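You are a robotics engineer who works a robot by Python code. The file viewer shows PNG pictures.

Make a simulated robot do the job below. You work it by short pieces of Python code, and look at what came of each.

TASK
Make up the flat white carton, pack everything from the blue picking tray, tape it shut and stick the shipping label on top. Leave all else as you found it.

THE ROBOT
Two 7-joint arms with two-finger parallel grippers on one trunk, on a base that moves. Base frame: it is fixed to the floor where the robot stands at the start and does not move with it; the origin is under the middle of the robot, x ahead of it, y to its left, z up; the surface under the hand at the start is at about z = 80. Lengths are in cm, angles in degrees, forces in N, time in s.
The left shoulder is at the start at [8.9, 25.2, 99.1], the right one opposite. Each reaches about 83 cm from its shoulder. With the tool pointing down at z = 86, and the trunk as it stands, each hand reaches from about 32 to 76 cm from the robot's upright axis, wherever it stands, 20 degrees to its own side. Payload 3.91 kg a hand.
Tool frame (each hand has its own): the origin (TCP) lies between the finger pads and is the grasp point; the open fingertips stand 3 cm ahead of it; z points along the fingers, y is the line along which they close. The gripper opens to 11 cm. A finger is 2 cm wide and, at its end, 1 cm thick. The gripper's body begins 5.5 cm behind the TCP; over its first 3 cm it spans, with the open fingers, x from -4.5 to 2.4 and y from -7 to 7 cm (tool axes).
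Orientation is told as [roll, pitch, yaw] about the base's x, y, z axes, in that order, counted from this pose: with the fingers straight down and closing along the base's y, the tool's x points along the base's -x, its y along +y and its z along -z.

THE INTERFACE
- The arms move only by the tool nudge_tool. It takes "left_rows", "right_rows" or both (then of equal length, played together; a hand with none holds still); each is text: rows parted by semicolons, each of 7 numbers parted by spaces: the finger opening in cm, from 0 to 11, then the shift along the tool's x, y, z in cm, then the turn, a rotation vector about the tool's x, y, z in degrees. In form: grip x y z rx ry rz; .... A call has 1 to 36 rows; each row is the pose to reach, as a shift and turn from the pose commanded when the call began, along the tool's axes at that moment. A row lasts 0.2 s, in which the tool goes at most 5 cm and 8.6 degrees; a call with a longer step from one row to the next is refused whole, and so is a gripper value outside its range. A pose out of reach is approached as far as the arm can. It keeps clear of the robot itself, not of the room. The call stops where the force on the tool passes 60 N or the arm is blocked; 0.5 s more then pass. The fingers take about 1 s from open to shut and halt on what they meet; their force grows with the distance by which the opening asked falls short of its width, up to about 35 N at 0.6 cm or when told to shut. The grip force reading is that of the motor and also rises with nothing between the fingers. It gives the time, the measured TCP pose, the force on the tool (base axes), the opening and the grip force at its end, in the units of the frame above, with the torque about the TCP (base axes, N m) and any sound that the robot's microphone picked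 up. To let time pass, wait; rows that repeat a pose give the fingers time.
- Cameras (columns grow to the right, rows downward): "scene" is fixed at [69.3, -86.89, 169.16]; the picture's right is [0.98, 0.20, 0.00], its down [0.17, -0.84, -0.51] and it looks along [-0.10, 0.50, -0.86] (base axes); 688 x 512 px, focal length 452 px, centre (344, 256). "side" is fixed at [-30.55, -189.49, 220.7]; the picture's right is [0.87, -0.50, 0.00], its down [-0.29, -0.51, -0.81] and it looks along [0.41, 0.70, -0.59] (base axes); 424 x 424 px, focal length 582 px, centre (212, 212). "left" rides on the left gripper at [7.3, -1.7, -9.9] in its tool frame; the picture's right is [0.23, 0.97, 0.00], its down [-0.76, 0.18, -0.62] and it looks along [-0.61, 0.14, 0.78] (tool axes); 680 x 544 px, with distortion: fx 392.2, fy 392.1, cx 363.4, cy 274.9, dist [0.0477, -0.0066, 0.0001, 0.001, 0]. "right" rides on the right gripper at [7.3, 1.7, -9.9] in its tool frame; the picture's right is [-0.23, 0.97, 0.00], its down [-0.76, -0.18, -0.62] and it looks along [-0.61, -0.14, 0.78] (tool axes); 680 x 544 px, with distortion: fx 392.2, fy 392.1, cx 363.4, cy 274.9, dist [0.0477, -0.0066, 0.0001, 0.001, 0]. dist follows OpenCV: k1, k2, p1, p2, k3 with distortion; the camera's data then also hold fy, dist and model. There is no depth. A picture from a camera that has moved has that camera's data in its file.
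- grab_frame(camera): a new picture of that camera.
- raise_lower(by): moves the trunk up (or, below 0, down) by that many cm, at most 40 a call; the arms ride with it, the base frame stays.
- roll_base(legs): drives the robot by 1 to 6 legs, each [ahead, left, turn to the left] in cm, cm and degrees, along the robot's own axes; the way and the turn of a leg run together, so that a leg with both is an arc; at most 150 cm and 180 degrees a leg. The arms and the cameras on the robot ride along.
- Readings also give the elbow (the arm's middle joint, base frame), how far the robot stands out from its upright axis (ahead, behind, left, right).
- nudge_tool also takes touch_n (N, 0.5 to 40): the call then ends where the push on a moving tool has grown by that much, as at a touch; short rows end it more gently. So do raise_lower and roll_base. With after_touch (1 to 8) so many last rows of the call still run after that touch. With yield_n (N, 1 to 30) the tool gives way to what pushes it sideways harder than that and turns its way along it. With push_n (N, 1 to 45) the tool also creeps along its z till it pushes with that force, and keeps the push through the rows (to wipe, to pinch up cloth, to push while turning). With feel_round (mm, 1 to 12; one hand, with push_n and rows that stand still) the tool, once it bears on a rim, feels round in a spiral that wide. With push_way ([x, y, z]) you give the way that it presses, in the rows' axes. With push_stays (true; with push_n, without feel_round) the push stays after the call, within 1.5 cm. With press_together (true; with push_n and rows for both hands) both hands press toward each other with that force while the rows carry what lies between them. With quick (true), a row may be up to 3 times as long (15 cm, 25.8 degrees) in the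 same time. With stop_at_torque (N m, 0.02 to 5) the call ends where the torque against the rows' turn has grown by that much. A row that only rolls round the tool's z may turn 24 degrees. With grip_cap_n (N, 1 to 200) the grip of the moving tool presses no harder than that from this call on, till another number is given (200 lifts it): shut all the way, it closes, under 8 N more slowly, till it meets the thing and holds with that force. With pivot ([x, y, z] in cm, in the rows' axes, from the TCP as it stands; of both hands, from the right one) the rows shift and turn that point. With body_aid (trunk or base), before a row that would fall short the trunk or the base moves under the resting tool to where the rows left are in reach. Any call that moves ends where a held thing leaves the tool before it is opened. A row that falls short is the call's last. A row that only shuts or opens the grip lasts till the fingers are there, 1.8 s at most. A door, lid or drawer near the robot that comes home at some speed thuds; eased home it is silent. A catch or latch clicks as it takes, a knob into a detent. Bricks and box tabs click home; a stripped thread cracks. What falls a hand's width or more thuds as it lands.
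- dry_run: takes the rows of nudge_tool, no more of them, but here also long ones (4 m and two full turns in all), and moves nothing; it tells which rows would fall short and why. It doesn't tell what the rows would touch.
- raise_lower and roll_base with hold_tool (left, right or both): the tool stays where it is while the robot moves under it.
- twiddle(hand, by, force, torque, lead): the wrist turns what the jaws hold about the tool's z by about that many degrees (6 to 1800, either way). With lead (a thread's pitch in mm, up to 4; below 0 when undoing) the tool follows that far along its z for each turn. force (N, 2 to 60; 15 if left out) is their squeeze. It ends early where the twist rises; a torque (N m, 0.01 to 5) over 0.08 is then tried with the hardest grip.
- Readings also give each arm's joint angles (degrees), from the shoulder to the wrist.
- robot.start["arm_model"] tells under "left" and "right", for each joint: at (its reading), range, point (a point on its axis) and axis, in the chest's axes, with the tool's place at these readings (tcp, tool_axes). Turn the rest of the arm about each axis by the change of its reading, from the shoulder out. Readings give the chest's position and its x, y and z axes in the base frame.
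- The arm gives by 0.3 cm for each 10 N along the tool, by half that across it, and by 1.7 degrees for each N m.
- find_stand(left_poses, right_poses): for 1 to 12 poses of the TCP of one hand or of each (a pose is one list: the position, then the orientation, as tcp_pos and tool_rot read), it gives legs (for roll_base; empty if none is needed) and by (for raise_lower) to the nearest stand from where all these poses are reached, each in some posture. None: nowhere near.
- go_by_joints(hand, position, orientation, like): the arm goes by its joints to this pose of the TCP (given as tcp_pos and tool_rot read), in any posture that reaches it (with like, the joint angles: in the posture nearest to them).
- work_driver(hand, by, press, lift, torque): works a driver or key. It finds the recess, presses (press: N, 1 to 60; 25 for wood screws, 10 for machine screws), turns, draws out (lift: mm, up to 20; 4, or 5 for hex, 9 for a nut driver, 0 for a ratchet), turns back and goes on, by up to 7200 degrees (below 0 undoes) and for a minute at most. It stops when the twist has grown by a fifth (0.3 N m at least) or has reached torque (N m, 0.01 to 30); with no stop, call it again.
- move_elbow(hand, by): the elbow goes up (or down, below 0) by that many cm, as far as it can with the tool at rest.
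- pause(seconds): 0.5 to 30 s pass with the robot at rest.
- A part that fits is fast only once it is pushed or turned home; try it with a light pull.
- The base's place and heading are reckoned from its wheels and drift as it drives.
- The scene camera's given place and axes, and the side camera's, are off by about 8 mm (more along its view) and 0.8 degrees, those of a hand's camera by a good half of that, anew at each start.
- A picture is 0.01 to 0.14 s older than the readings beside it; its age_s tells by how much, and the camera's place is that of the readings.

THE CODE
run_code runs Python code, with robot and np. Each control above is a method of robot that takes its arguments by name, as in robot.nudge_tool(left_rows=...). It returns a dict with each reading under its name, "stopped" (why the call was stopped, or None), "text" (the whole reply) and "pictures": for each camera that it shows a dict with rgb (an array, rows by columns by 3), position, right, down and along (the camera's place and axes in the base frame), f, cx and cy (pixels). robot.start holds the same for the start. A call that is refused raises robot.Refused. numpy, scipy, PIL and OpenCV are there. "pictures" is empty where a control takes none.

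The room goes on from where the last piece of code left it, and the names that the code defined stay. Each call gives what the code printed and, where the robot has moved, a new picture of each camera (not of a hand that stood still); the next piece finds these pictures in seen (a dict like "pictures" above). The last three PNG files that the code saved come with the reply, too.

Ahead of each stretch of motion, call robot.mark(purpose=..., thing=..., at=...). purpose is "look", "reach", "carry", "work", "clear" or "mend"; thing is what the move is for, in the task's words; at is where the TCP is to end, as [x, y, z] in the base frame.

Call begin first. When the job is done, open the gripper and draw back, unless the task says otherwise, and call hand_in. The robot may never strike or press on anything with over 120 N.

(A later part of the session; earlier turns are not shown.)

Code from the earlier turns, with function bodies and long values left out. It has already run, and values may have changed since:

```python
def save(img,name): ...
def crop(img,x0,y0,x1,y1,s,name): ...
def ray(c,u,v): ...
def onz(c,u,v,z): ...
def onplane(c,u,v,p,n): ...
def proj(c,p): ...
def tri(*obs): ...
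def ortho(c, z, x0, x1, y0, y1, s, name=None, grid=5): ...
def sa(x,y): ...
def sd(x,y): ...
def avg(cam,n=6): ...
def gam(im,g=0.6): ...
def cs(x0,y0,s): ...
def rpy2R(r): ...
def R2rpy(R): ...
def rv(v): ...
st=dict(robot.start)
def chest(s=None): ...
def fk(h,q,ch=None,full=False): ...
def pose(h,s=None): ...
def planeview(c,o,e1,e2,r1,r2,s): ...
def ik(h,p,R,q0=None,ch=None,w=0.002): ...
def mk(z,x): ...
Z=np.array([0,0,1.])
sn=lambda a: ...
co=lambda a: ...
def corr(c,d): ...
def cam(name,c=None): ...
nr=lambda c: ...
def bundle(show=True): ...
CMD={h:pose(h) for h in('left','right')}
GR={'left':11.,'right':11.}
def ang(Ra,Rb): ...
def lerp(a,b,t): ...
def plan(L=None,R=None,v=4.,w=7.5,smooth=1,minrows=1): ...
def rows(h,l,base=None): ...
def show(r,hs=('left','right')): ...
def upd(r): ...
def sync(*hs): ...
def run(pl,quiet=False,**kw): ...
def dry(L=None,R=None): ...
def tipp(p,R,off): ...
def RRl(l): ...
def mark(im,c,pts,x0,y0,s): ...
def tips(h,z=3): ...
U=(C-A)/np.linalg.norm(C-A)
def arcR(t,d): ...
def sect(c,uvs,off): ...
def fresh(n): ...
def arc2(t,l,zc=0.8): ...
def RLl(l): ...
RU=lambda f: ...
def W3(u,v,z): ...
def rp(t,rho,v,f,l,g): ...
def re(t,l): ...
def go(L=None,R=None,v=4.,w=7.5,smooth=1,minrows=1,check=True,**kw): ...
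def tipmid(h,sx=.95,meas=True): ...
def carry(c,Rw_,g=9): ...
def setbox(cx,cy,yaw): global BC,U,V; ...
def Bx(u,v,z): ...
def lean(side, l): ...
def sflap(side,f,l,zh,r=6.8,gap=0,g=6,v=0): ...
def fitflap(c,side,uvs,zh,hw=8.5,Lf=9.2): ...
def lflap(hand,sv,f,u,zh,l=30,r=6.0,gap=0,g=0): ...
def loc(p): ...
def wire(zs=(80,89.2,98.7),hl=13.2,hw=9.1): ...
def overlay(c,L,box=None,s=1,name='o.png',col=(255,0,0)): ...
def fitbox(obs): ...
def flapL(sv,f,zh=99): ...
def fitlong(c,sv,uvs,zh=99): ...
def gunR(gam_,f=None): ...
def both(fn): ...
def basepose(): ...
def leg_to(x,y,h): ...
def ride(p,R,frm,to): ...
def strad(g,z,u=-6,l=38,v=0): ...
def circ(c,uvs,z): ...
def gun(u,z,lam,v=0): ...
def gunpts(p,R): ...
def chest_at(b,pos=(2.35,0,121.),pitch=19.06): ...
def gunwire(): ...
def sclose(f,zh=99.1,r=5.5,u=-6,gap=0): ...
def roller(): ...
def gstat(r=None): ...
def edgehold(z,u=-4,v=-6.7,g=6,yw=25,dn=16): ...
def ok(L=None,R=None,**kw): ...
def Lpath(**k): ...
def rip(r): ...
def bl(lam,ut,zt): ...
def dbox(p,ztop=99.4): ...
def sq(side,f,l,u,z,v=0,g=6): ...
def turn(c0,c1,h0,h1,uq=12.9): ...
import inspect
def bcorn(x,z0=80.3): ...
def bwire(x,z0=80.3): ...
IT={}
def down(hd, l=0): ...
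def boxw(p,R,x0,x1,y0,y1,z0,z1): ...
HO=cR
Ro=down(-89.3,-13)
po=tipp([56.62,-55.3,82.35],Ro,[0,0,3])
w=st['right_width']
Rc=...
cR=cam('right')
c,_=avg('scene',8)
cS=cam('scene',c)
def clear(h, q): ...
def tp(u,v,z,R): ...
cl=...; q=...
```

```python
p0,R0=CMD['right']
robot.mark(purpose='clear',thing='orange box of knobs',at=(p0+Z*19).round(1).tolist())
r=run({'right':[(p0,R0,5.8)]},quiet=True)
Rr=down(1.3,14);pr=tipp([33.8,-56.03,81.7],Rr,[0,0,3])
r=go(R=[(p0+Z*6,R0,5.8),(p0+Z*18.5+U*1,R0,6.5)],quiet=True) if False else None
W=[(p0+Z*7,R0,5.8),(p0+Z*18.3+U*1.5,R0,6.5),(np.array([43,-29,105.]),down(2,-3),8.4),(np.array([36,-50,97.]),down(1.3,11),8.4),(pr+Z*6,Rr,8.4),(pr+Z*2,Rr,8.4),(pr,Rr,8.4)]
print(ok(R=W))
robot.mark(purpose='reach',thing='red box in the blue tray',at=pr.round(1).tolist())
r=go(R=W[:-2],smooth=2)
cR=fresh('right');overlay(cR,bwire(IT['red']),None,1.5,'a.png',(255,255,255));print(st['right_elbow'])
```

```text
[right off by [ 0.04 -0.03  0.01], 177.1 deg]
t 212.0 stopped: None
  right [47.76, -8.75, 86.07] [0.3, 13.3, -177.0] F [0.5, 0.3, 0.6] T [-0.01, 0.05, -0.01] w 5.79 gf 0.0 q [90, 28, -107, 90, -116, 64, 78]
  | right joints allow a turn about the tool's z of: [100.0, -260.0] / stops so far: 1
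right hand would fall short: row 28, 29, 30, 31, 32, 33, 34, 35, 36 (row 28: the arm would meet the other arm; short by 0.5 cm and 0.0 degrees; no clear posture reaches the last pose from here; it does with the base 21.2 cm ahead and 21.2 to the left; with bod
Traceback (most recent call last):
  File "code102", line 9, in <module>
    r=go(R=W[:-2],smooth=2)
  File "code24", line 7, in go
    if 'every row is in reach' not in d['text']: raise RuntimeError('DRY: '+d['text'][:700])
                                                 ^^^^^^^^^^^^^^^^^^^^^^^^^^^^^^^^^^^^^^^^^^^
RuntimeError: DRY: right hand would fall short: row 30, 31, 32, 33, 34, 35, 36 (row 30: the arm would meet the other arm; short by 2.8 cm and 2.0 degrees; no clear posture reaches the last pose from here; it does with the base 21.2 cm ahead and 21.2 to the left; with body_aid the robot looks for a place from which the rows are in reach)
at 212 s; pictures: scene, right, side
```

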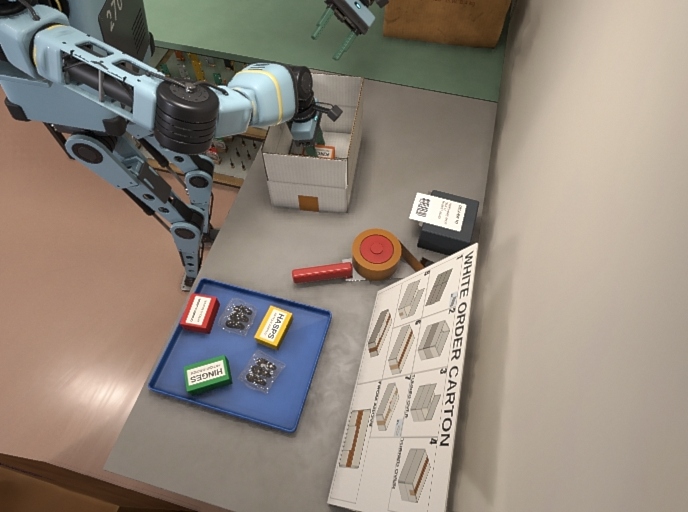

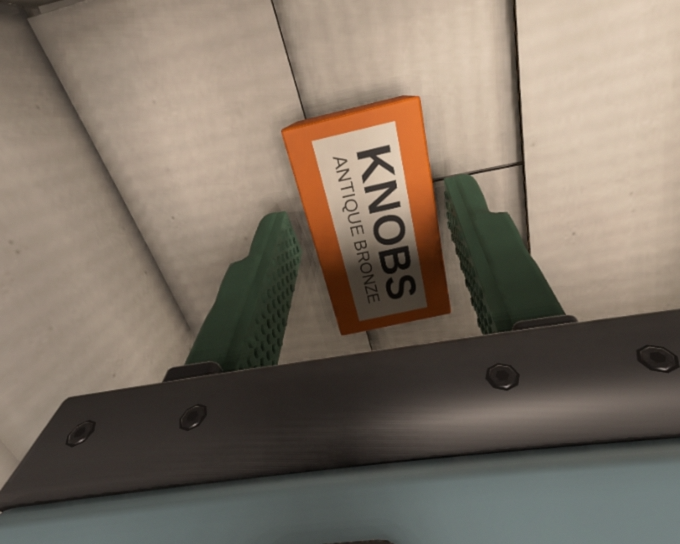

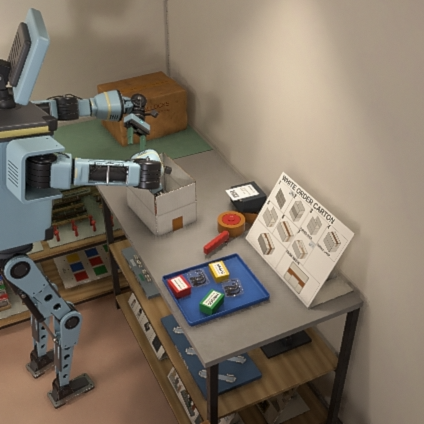

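```python
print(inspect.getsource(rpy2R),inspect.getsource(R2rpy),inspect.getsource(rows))
R0=np.diag([-1.,1,-1])
sync('right');print(ang(CMD['right'][1],Rc),ang(pose('left')[1],CMD['left'][1]),CMD['left'][0],pose('left')[0])
import builtins,types
used=set()
for n,f in list(globals().items()):
    if isinstance(f,types.FunctionType) and f.__globals__ is globals():
        import dis
        def gl(co_):
            s={i.argval for i in dis.get_instructions(co_) if i.opname=='LOAD_GLOBAL'}
            for k in co_.co_consts:
                if isinstance(k,types.CodeType): s|=gl(k)
            return s
        for g in gl(f.__code__):
            if not hasattr(builtins,g) and not callable(globals().get(g)): used.add((g,n))
d={}
for g,n in used: d.setdefault(g,[]).append(n)
print({k:v[:4] for k,v in d.items()})
```

```text
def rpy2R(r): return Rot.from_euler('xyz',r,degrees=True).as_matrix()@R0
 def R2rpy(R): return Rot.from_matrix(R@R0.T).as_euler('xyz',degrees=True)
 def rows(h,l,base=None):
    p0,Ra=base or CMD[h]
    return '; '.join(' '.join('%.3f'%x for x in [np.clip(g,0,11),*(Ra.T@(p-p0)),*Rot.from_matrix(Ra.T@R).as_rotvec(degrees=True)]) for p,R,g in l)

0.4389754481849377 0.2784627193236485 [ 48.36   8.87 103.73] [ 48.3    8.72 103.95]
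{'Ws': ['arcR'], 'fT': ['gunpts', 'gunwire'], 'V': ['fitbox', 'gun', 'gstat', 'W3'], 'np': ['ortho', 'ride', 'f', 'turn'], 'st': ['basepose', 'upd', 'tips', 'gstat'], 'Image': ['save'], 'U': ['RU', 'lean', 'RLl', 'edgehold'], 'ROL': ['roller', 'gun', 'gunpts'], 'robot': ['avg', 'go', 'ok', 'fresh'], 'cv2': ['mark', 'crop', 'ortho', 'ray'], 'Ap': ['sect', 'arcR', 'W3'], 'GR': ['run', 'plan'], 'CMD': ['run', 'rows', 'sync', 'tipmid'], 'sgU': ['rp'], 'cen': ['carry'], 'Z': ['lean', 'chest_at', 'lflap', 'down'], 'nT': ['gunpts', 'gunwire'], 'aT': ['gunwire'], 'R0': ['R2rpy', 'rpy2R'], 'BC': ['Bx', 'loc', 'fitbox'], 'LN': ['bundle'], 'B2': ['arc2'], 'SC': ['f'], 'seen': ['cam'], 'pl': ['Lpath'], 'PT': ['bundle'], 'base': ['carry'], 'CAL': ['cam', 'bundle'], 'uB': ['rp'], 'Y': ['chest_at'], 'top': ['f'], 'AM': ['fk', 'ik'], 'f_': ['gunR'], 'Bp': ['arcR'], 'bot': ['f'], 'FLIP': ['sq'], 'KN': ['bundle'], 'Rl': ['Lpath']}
at 212 s; pictures: none, as the robot has not moved
```

```python
pa,Ra_=CMD['right']
Rr=down(1.3,14);pr=tipp([33.8,-56.03,81.7],Rr,[0,0,3])
W=[(pa+Z*7,Rc,5.8),(pa+Z*18.6+U*1.5,Rc,6.5),(np.array([43,-29,105.3]),down(2,-3),8.4),(np.array([36,-50,97.]),down(1.3,11),8.4),(pr+Z*6,Rr,8.4),(pr+Z*2,Rr,8.4),(pr,Rr,8.4)]
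print(ok(R=W))
robot.mark(purpose='reach',thing='red box in the blue tray',at=pr.round(1).tolist())
r=go(R=W[:-2],smooth=2)
cR=fresh('right');overlay(cR,bwire(IT['red']),None,1.5,'a.png',(255,255,255));print(st['right_elbow'])
```

```text
every row is in reach
  [right off by [ 0.1  -0.18 -0.26], 0.2 deg]
t 216.1 stopped: None
  right [34.63, -56.19, 90.35] [-0.2, -14.0, -178.5] F [0.1, -0.2, 0.7] T [-0.02, 0.0, -0.02] w 8.35 gf 0.1 q [90, 87, -105, 89, -88, 77, 10]
  | right joints allow a turn about the tool's z of: [160.0, -180.0] / stops so far: 1
[11.86, -59.35, 122.5]
at 216 s; pictures: scene, right, side, a.png
```

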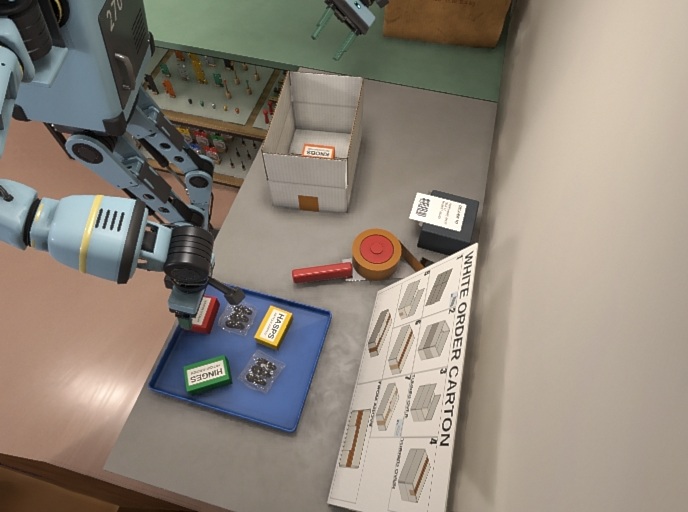

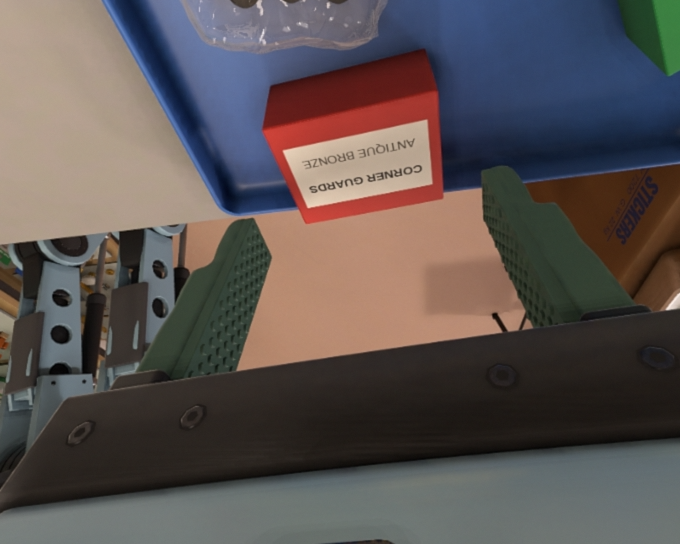

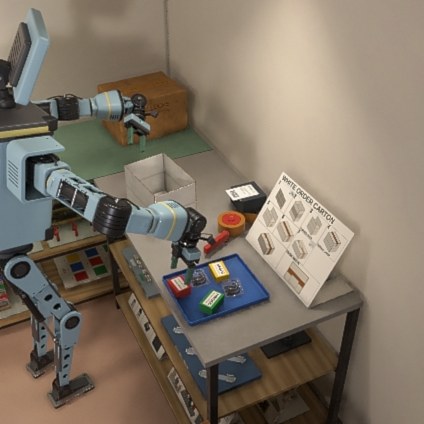

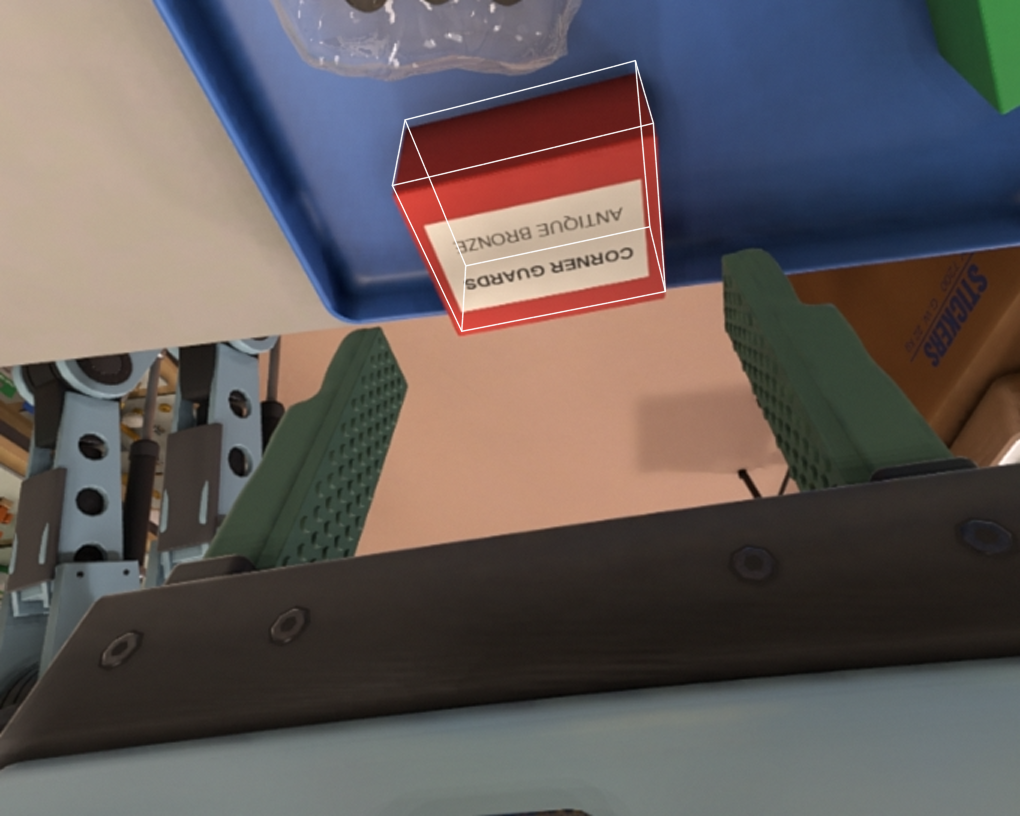

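```python
def pick(p,R,g,wlo,whi,cap=18):
    go(R=[(p+Z*1.8,R,g),(p,R,g)],v=2.2,quiet=True)
    run({'right':[(p,R,0)]},grip_cap_n=cap)
    ok_=wlo<st['right_width']<whi
    return ok_,tipmid('right',0)[2]
def place(W,u,v,R,zend,g,zpre=87.5):
    go(R=W+[(tp(u,v,zpre,R),R,0)],smooth=2,quiet=True)
    q,e=ik('right',tp(u,v,zend,R),R);cl=clear('right',q);print(cl,st['right_elbow'],st['right_force'])
    if cl[0]['arm']<.6: return False
    go(R=[(tp(u,v,zend+1.0,R),R,0)],v=1.8,quiet=True)
    go(R=[(tp(u,v,zend-.4,R),R,0)],v=.5,touch_n=3.,check=False)
    print(loc(tipmid('right',0)),clear('right',st['right_joint angles']))
    return True
pr=tipp([33.65,-56.0,81.9],Rr,[0,0,3])
good,zt=pick(pr,Rr,8.4,6.1,7.2);print(good,zt)
if good:
    Rc=down(-87.2,14);hb=zt-80.3
    robot.mark(purpose='carry',thing='red box into the carton',at=tp(-8.1,0,82.5,Rc).round(1).tolist())
    W=[(pr+Z*5,Rr,0),(np.array([38,-45,100.]),down(-20,12),0),(np.array([44,-29,106.]),down(-55,10),0),(tp(-3,0,102.8,Rc),down(-87.2,10),0),(tp(-7.8,0,101,Rc),Rc,0)]
    print(ok(R=W+[(tp(-8.1,0,82.5,Rc),Rc,0)]))
    print(place(W,-8.1,0,Rc,80.75+hb,8))
```

```text
[right off by [ 0.07  0.05 -0.34], 0.2 deg]
t 218.0 stopped: None
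  right [34.52, -56.08, 84.59] [0.0, -14.0, -178.5] F [0.8, 0.6, -0.3] T [-0.02, -0.03, 0.0] w 6.97 gf 16.8 q [83, 82, -108, 84, -86, 68, 9]
  | right joints allow a turn about the tool's z of: [160.0, -180.0] / stops so far: 1
True 81.67911282117201
every row is in reach
({'arm': 2.7, 'u': 2.6, 'v': 3.3}, array([ 33., -33., 114.])) [33.65, -34.32, 116.84] [0.8, -0.7, -1.0]
t 224.8 stopped: stopped in row 3 (right hand): the force on the tool changed by as much as was asked; the commanded pose now lies on the row's line, as far along as the tool got
  right [48.17, -3.73, 84.87] [0.0, -14.2, 92.6] F [-1.0, 0.2, 0.2] T [-0.03, -0.01, -0.02] w 6.97 gf 15.8 q [84, 24, -100, 74, -94, 58, 148]
  | right joints allow a turn about the tool's z of: [20.0, -320.0] / stops so far: 1 / stopped in row 3 (right hand): the force on the tool changed by as much as was asked; the commanded pose now lies on the row's line, as far along as the tool got
[-8.01  0.03 81.96] ({'arm': 2.6, 'u': 2.7, 'v': 3.3}, array([ 33., -33., 114.]))
True
at 225 s; pictures: scene, right, side
```

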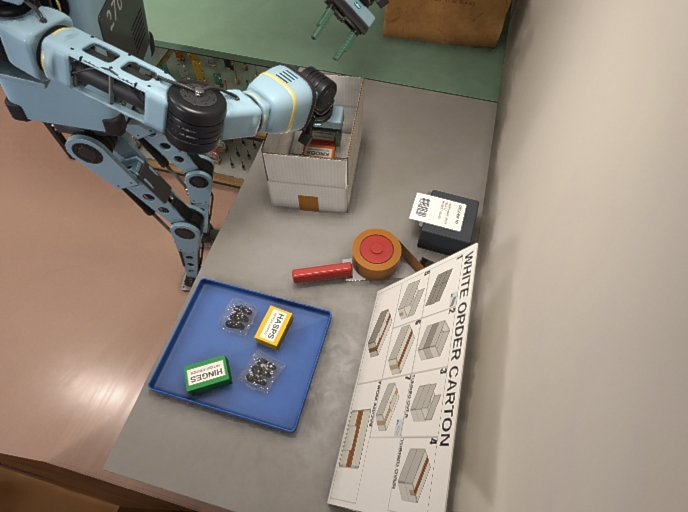

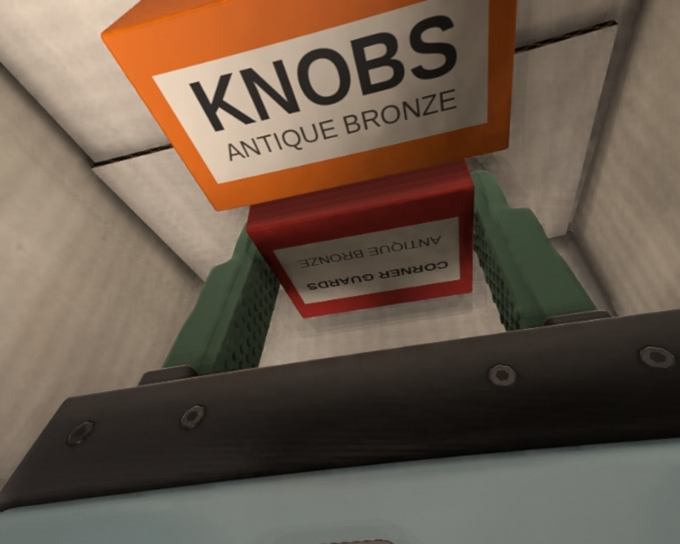

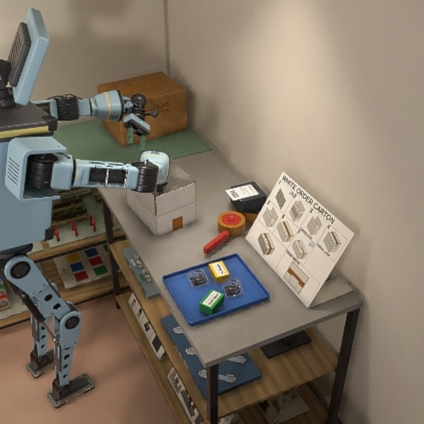

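```python
pa,Ra_=CMD['right']
robot.mark(purpose='clear',thing='red box',at=(pa+Z*20).round(1).tolist())
r=run({'right':[(pa,Rc,8.4)]},quiet=True)
Rn=down(28.4-90,12);pn=tipp([39.7,-67.9,81.6],Rn,[0,0,3])
W=[(pa+Z*6,Rc,8.4),(tp(-6.5,0,101.3,Rc),Rc,9),(np.array([46.5,-28,105.]),down(-80,12),9.8),(np.array([41.5,-60,96.]),Rn,9.8),(pn+Z*5.5,Rn,9.8),(pn+Z*2,Rn,9.8),(pn,Rn,9.8)]
print(ok(R=W))
robot.mark(purpose='reach',thing='green box in the blue tray',at=pn.round(1).tolist())
r=go(R=W[:-2],smooth=2)
cR=fresh('right');overlay(cR,bwire(IT['green']),None,1.5,'a.png',(255,255,255));print(st['right_elbow'])
```

```text
every row is in reach
t 230.4 stopped: None
  right [40.07, -68.42, 90.04] [-0.1, -12.0, 118.6] F [0.8, -0.6, 0.1] T [-0.02, -0.03, 0.0] w 9.77 gf 0.1 q [82, 75, -101, 41, -63, 77, 32]
  | right joints allow a turn about the tool's z of: [140.0, -200.0] / stops so far: 1
[17.61, -56.68, 120.01]
at 230 s; pictures: scene, right, side, a.png
```

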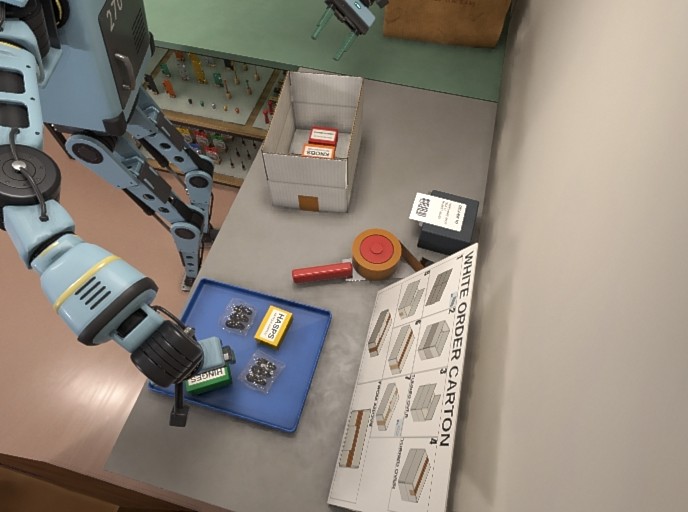

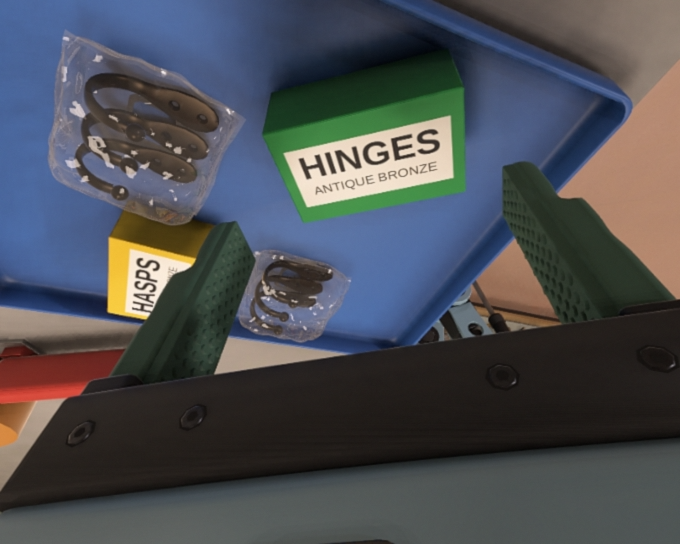

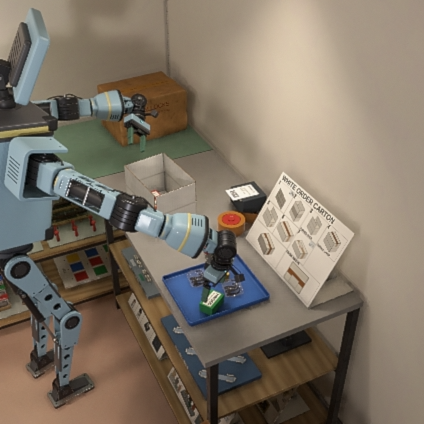

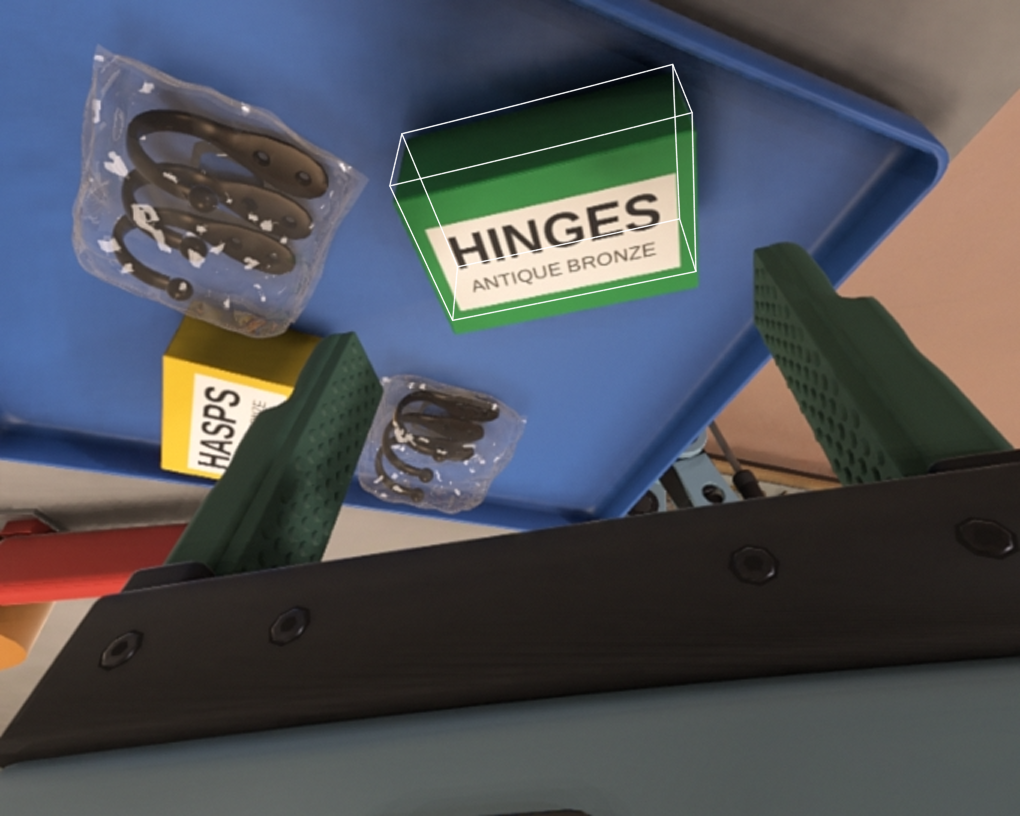

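```python
HG=cR
cs_=[onz(cR,*q,83.6) for q in [(263,130),(463,87),(465,191),(303,221)]];print(np.round(cs_,2),np.mean(cs_,0))
cen_=np.mean(cs_,0)
pn=tipp([cen_[0],cen_[1],81.85],Rn,[0,0,3])
good,zt=pick(pn,Rn,9.3,7.3,8.5);print(good,zt)
if good:
    Rc=down(92.8,12);hb=zt-80.3
    robot.mark(purpose='carry',thing='green box into the carton',at=tp(9,0,82.5,Rc).round(1).tolist())
    W=[(pn+Z*5,Rn,0),(np.array([43,-54,100.]),down(-10,10),0),(np.array([46.5,-34,106.]),down(55,10),0),(tp(9.5,0,102.8,Rc),Rc,0),(tp(8.3,0,99.5,Rc),Rc,0),(tp(8.3,0,91,Rc),Rc,0)]
    print(ok(R=W+[(tp(9,0,82.5,Rc),Rc,0)]))
    print(place(W,9.0,0,Rc,80.75+hb,8))
```

```text
[[ 44.19 -68.2   83.6 ]
 [ 37.27 -71.74  83.6 ]
 [ 34.93 -67.41  83.6 ]
 [ 41.92 -63.77  83.6 ]] [ 39.58 -67.78  83.6 ]
  [right off by [ 0.27 -0.11  0.05], 0.3 deg]
t 232.6 stopped: None
  right [40.14, -68.45, 84.82] [-0.1, -12.0, 118.6] F [-0.3, 0.0, -0.1] T [-0.01, -0.03, 0.01] w 7.97 gf 17.3 q [72, 67, -99, 29, -56, 74, 25]
  | right joints allow a turn about the tool's z of: [150.0, -200.0] / stops so far: 1
True 81.88556166720942
every row is in reach
({'arm': 2.5, 'u': 1.4, 'v': 3.3}, array([ 32., -39., 116.])) [32.24, -39.77, 118.15] [-0.3, -0.2, -3.0]
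  [right off by [0.05 0.03 0.38], 0.1 deg]
t 240.6 stopped: stopped in row 3 (right hand): the force on the tool changed by as much as was asked; the commanded pose now lies on the row's line, as far along as the tool got
  right [48.96, -19.34, 85.25] [0.0, -12.0, -87.1] F [0.3, 0.1, -2.1] T [0.02, 0.01, 0.0] w 7.97 gf 17.5 q [87, 34, -102, 81, -106, 78, -31]
  | right joints allow a turn about the tool's z of: [210.0, -140.0] / stops so far: 1 / stopped in row 3 (right hand): the force on the tool changed by as much as was asked; the commanded pose now lies on the row's line, as far along as the tool got
[ 8.98  0.05 82.32] ({'arm': 2.5, 'u': 1.3, 'v': 3.3}, array([ 32., -38., 116.]))
True
at 241 s; pictures: scene, right, side
```

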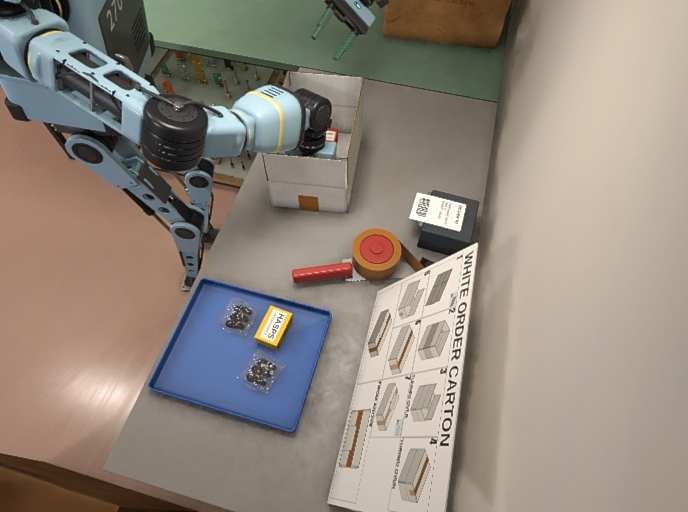

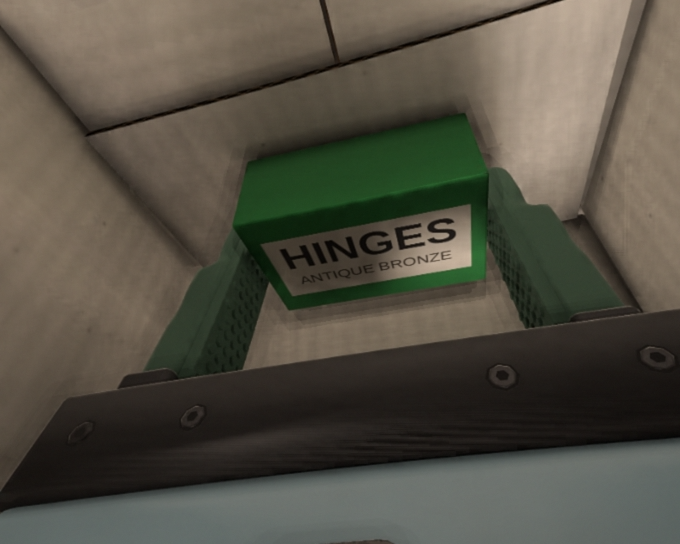

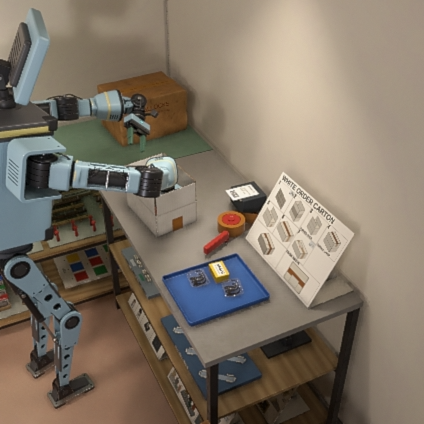

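```python
pa,Ra_=CMD['right']
robot.mark(purpose='clear',thing='green box',at=(pa+Z*20).round(1).tolist())
r=run({'right':[(pa,Rc,9.3)]},quiet=True)
Rn=down(-8.5,0);pn=tipp([49.6,-55.75,81.7],Rn,[0,0,3])
W=[(pa+Z*6-U*.7,Rc,9.3),(tp(8.3,0,101.5,Rc),Rc,9.3),(np.array([49.5,-35,104.3]),down(55,6),9.2),(np.array([49.6,-51,95.]),down(0,1),9),(pn+Z*5.5,Rn,9),(pn+Z*2,Rn,9),(pn,Rn,9)]
print(ok(R=W))
robot.mark(purpose='reach',thing='yellow box in the blue tray',at=pn.round(1).tolist())
r=go(R=W[:-2],smooth=2)
cR=fresh('right');HY=cR;overlay(cR,bwire(IT['yellow']),None,1.5,'a.png',(255,255,255));print(st['right_elbow'])
```

```text
every row is in reach
  [right off by [-0.04  0.35 -0.03], 0.2 deg]
t 245.6 stopped: None
  right [49.56, -55.4, 90.17] [0.1, 0.1, 171.6] F [0.4, 0.6, -1.1] T [-0.01, 0.01, 0.01] w 9.06 gf 0.1 q [85, 69, -95, 64, -87, 69, 13]
  | right joints allow a turn about the tool's z of: [160.0, -180.0] / stops so far: 1
[20.71, -54.75, 119.94]
at 246 s; pictures: scene, right, side, a.png
```

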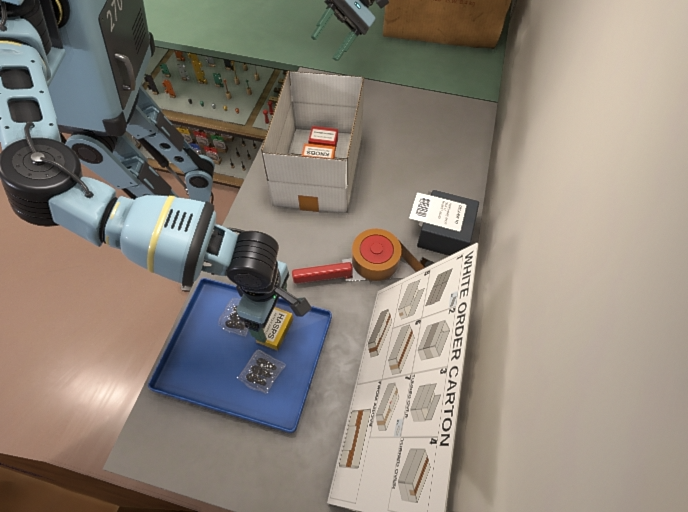

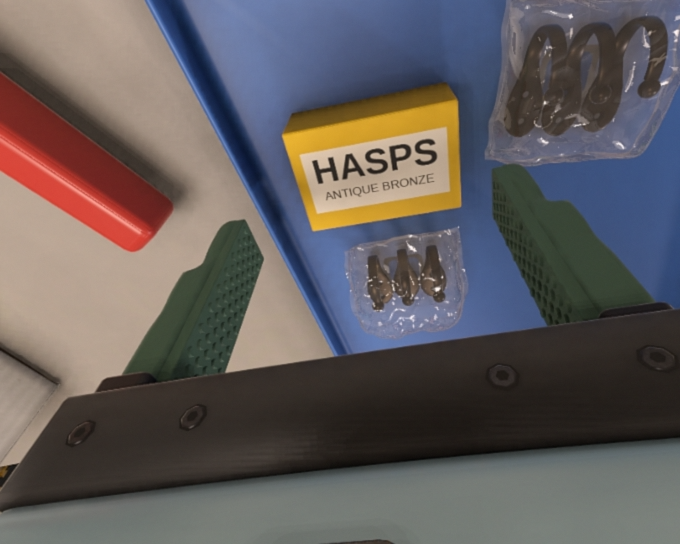

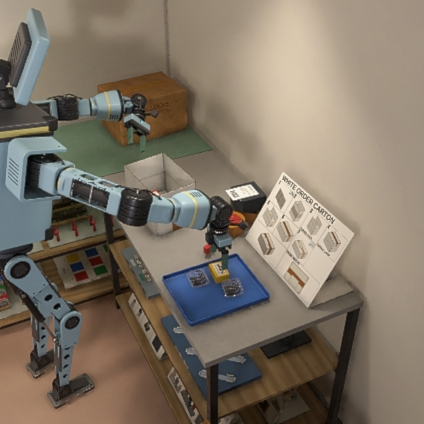

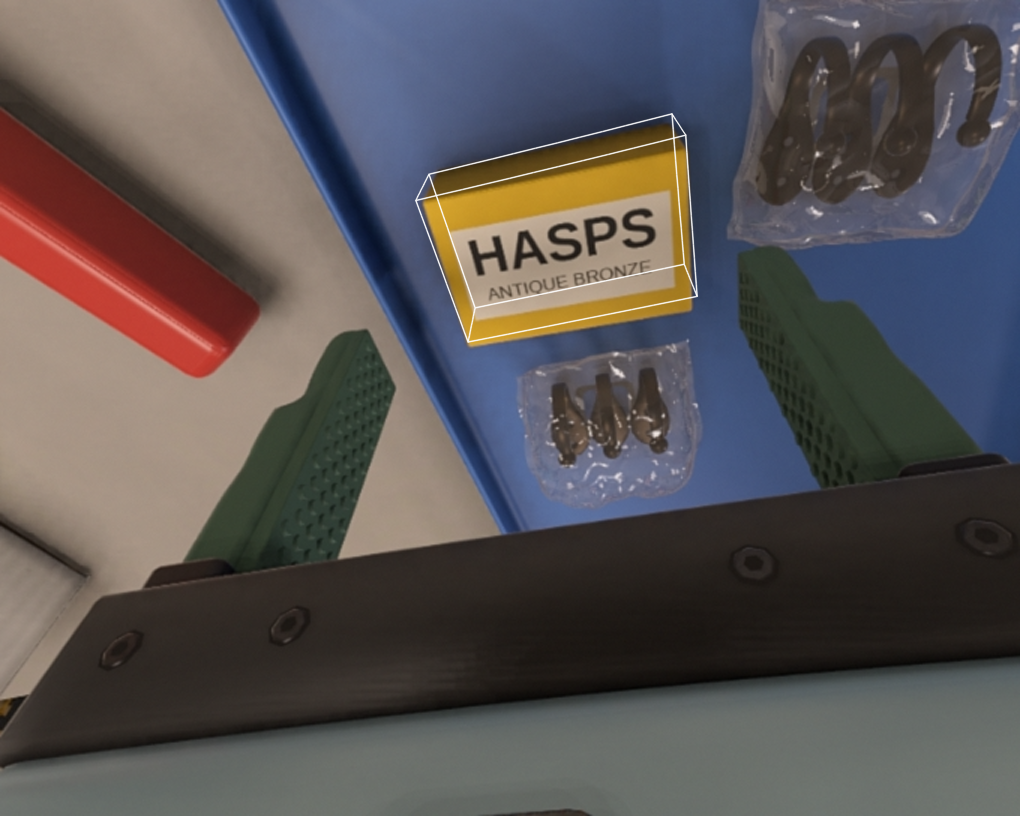

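```python
for nm,a,b in [('Bball1',(136,133),(647,90)),('Bball2',(131,164),(601,97)),('Bcorner-x-y',(244,119),(640,157)),('Bcorner-x+y',(190,223),(486,157)),('Ycorner+x-y',(109,238),(458,97))]:
    print(nm,*tri((HG,*a),(HY,*b)))
for z in(82.9,83.2):
    cs_=[onz(cR,*q,z) for q in [(282,134),(458,97),(461,206),(313,232)]];print(np.round(cs_,2).tolist(),np.mean(cs_,0))
crop(HG['rgb'],30,10,380,360,3,'a.png');crop(HY['rgb'],330,0,680,350,3,'b.png');crop(HO['rgb'],560,0,680,200,4,'c.png')
```

```text
Bball1 [ 48.92 -66.66  83.44] [0.03 0.03]
Bball2 [ 49.33 -65.07  83.45] [0.05 0.05]
Bcorner-x-y [ 45.1  -67.36  81.83] [0.04 0.04]
Bcorner-x+y [ 47.71 -60.7   81.96] [0.09 0.09]
Ycorner+x-y [ 51.25 -59.93  83.24] [0.06 0.06]
[[52.51, -52.59, 82.9], [51.2, -60.0, 82.9], [46.23, -59.04, 82.9], [47.52, -51.63, 82.9]] [ 49.36 -55.81  82.9 ]
[[52.58, -52.69, 83.2], [51.29, -59.97, 83.2], [46.42, -59.03, 83.2], [47.68, -51.74, 83.2]] [ 49.49 -55.86  83.2 ]
at 246 s; pictures: a.png, b.png, c.png
```

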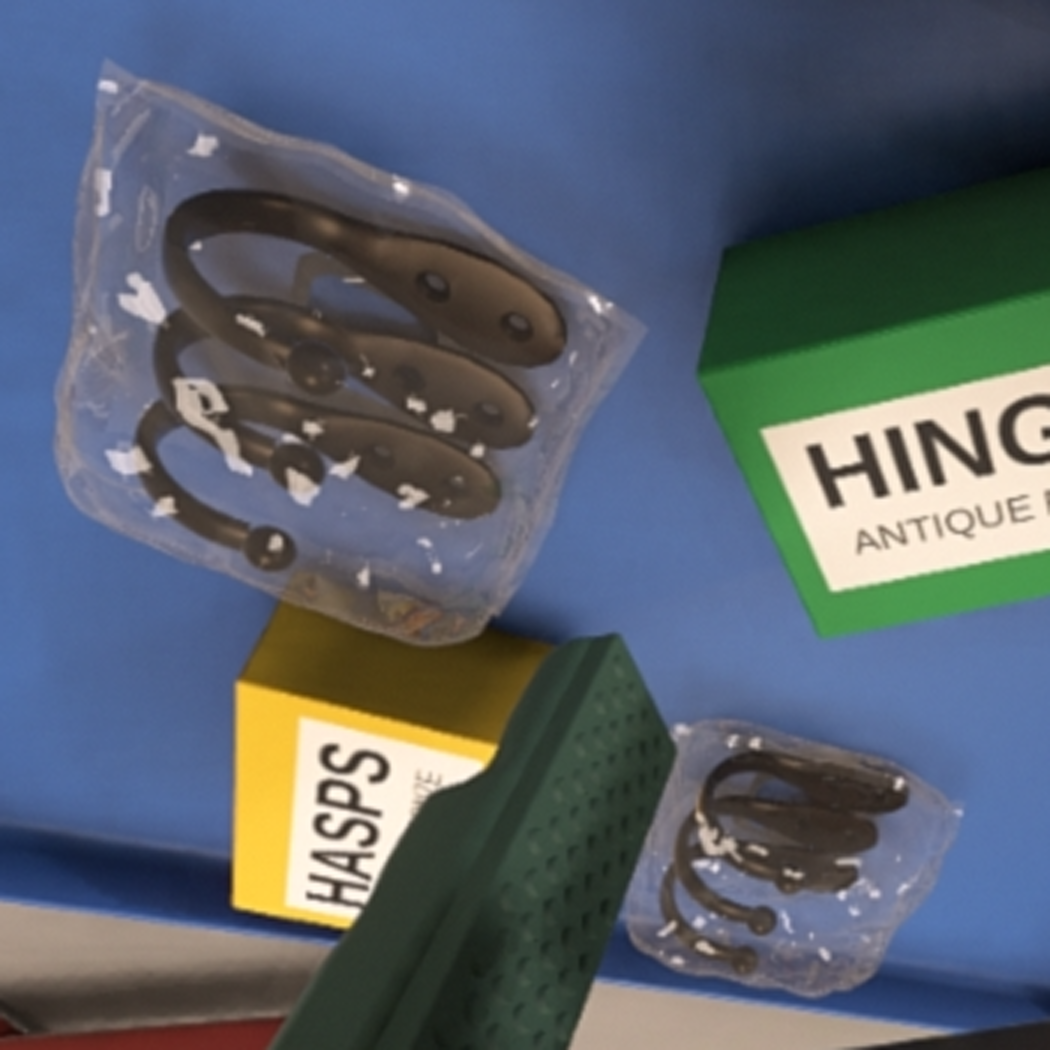

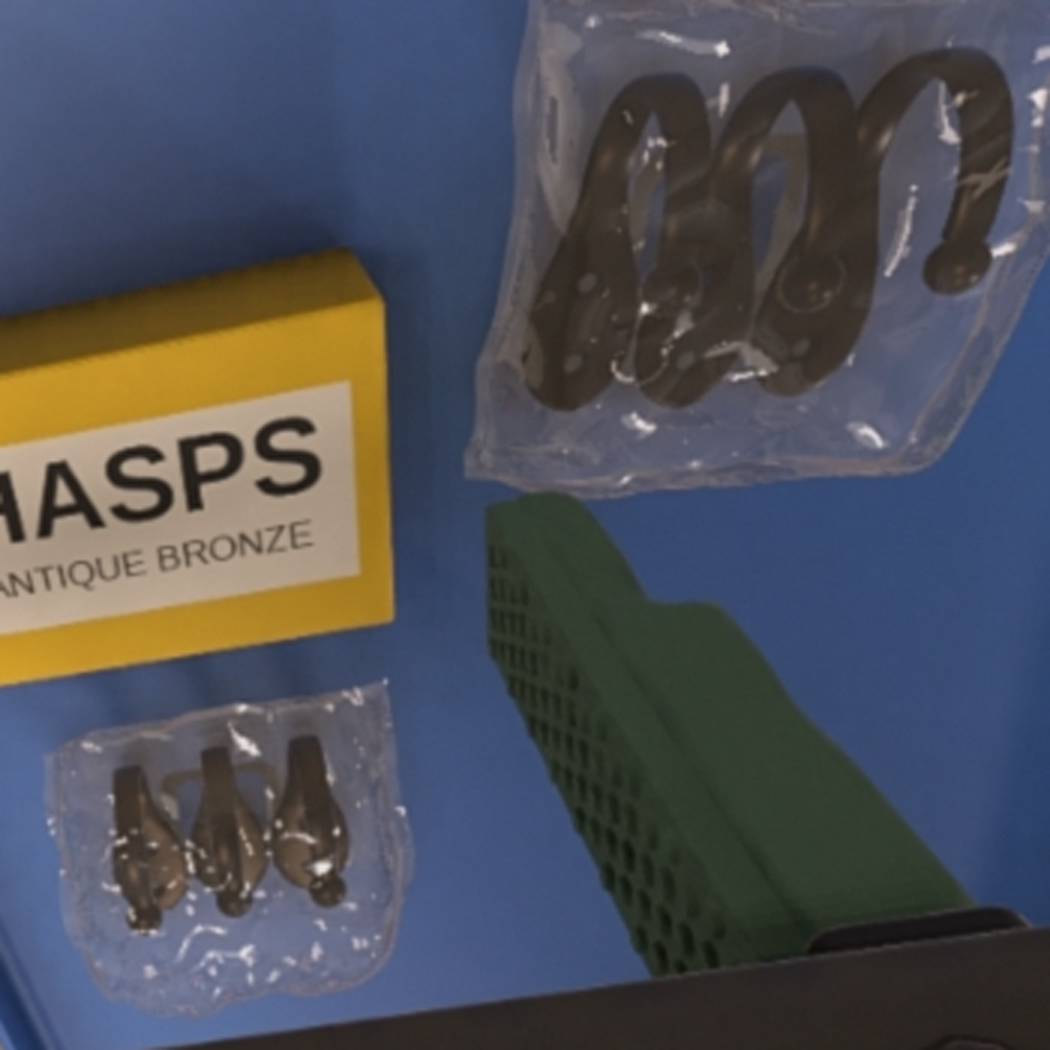

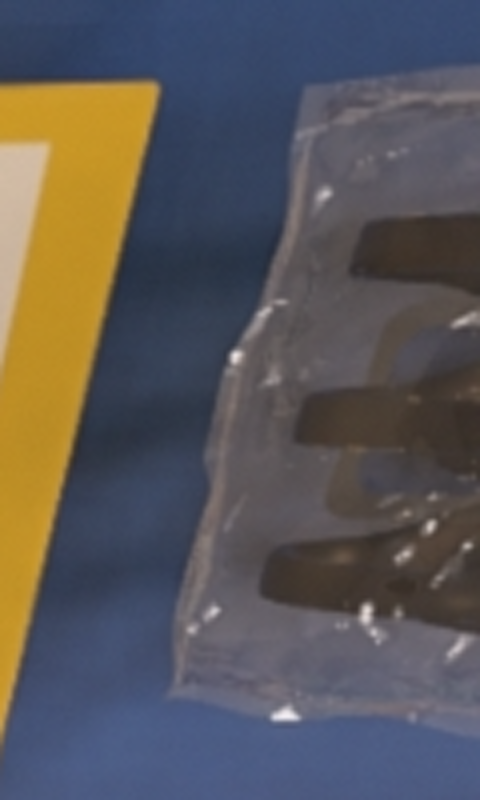

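```python
off=pose('right')[0]-CMD['right'][0]
Rn=down(-10.2,0);pn=tipp([49.52,-55.66,81.75],Rn,[0,0,3])-off
good,zt=pick(pn,Rn,8.6,6.9,8.0);print(good,zt)
if good:
    Rc=down(92.8,0);hb=zt-80.3
    robot.mark(purpose='carry',thing='yellow box into the carton',at=tp(3.4,0,82.5,Rc).round(1).tolist())
    W=[(pn+Z*5,Rn,0),(np.array([49.5,-46,100.]),down(20,0),0),(np.array([49,-30,105.6]),down(70,0),0),(tp(6,0,102.8,Rc),Rc,0),(tp(3.4,0,99.5,Rc),Rc,0)]
    print(ok(R=W+[(tp(3.4,0,82.5,Rc),Rc,0)]))
    go(R=W+[(tp(3.4,0,88,Rc),Rc,0)],smooth=2)
    q,e=ik('right',tp(3.4,0,82,Rc),Rc);print(clear('right',q),loc(tipmid('right',0)))
```

```text
t 247.5 stopped: None
  right [49.55, -55.85, 84.83] [0.2, 0.2, 170.0] F [-0.9, 0.5, 0.3] T [0.0, 0.02, -0.02] w 7.48 gf 17.4 q [79, 65, -95, 56, -84, 63, 11]
  | right joints allow a turn about the tool's z of: [160.0, -180.0] / stops so far: 1
True 81.83003655394191
every row is in reach
t 252.0 stopped: None
  right [48.44, -14.43, 91.07] [0.1, 0.0, -87.2] F [0.3, 0.3, -0.6] T [-0.02, 0.01, 0.02] w 7.47 gf 16.9 q [89, 36, -96, 87, -100, 76, -30]
  | right joints allow a turn about the tool's z of: [200.0, -140.0] / stops so far: 1
({'arm': 2.7, 'u': 5.0, 'v': 3.3}, array([ 32., -38., 115.])) [ 3.42 -0.22 88.07]
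at 252 s; pictures: scene, right, side
```

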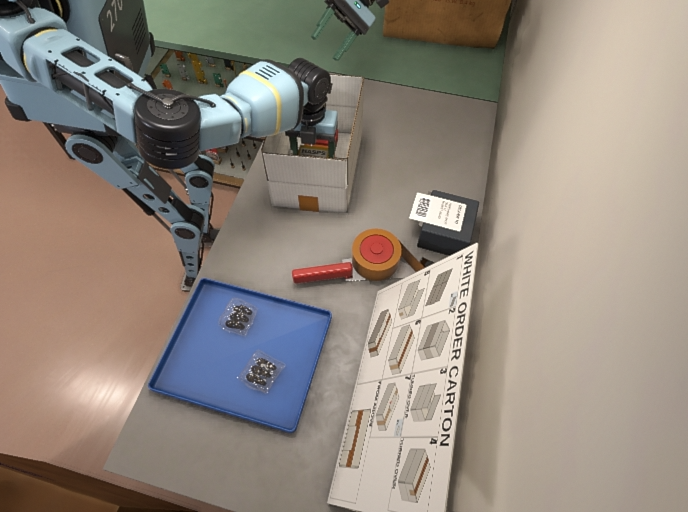

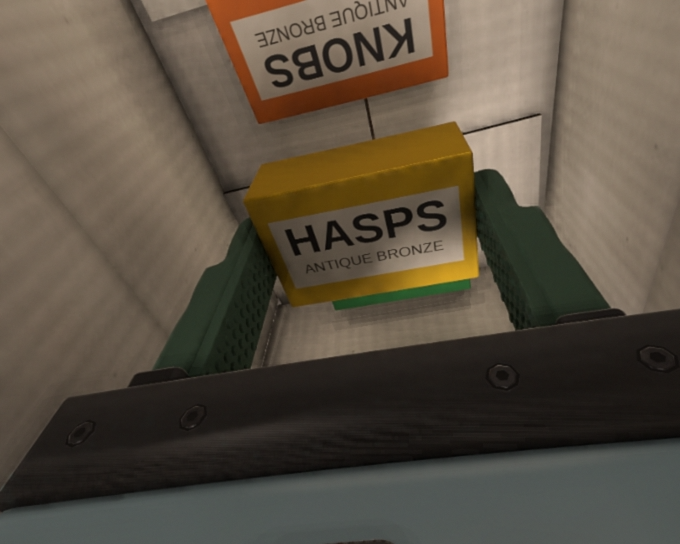

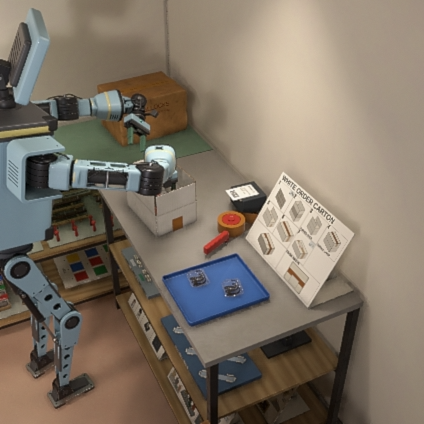

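```python
cR=cam('right')
o=[loc(onz(cR,*q,84.2)) for q in[(260,123),(448,76)]];g=[loc(onz(cR,*q,84.0)) for q in[(335,309),(471,290)]]
zt_=tipmid('right',0)[2]+1.35
y=[loc(onz(cR,*q,zt_)) for q in[(244,200),(474,153),(479,278),(292,306)]]
print(np.round(o,2),np.round(g,2),np.round(y,2))
lo=max(o[0][0],o[1][0]);hi=min(g[0][0],g[1][0])-4.95;yc=np.mean(y,0)[0];print(lo,hi,yc)
du=(lo+hi)/2-yc
if hi-lo>5.5 and abs(du)<1:
    ze=80.75+hb
    go(R=[(tp(3.4+du,.1,85.9,Rc),Rc,0),(tp(3.4+du,.1,ze+1,Rc),Rc,0)],v=1.6,quiet=True)
    go(R=[(tp(3.4+du,.1,ze-.4,Rc),Rc,0)],v=.5,touch_n=3.,check=False);print(loc(tipmid('right',0)))
```

```text
[[ 0.17 -4.   84.2 ]
 [ 0.16  3.7  84.2 ]] [[11.31 -3.94 84.  ]
 [11.57  3.98 84.  ]] [[ 0.97 -3.73 89.42]
 [ 1.06  3.57 89.42]
 [ 5.97  3.5  89.42]
 [ 5.79 -3.82 89.42]]
0.16974264143976725 6.362517148338946 3.4460836056312667
  [right off by [ 0.   -0.05  0.4 ], 0.2 deg]
t 254.3 stopped: stopped in row 3 (right hand): the force on the tool changed by as much as was asked; the commanded pose now lies on the row's line, as far along as the tool got
  right [48.76, -14.26, 85.28] [0.2, 0.0, -87.2] F [-0.1, 1.2, -1.0] T [-0.03, 0.0, 0.0] w 7.47 gf 17.6 q [85, 33, -99, 81, -102, 70, -32]
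  | right joints allow a turn about the tool's z of: [210.0, -140.0] / stops so far: 1 / stopped in row 3 (right hand): the force on the tool changed by as much as was asked; the commanded pose now lies on the row's line, as far along as the tool got
[ 3.27  0.11 82.28]
at 254 s; pictures: scene, right, side
```

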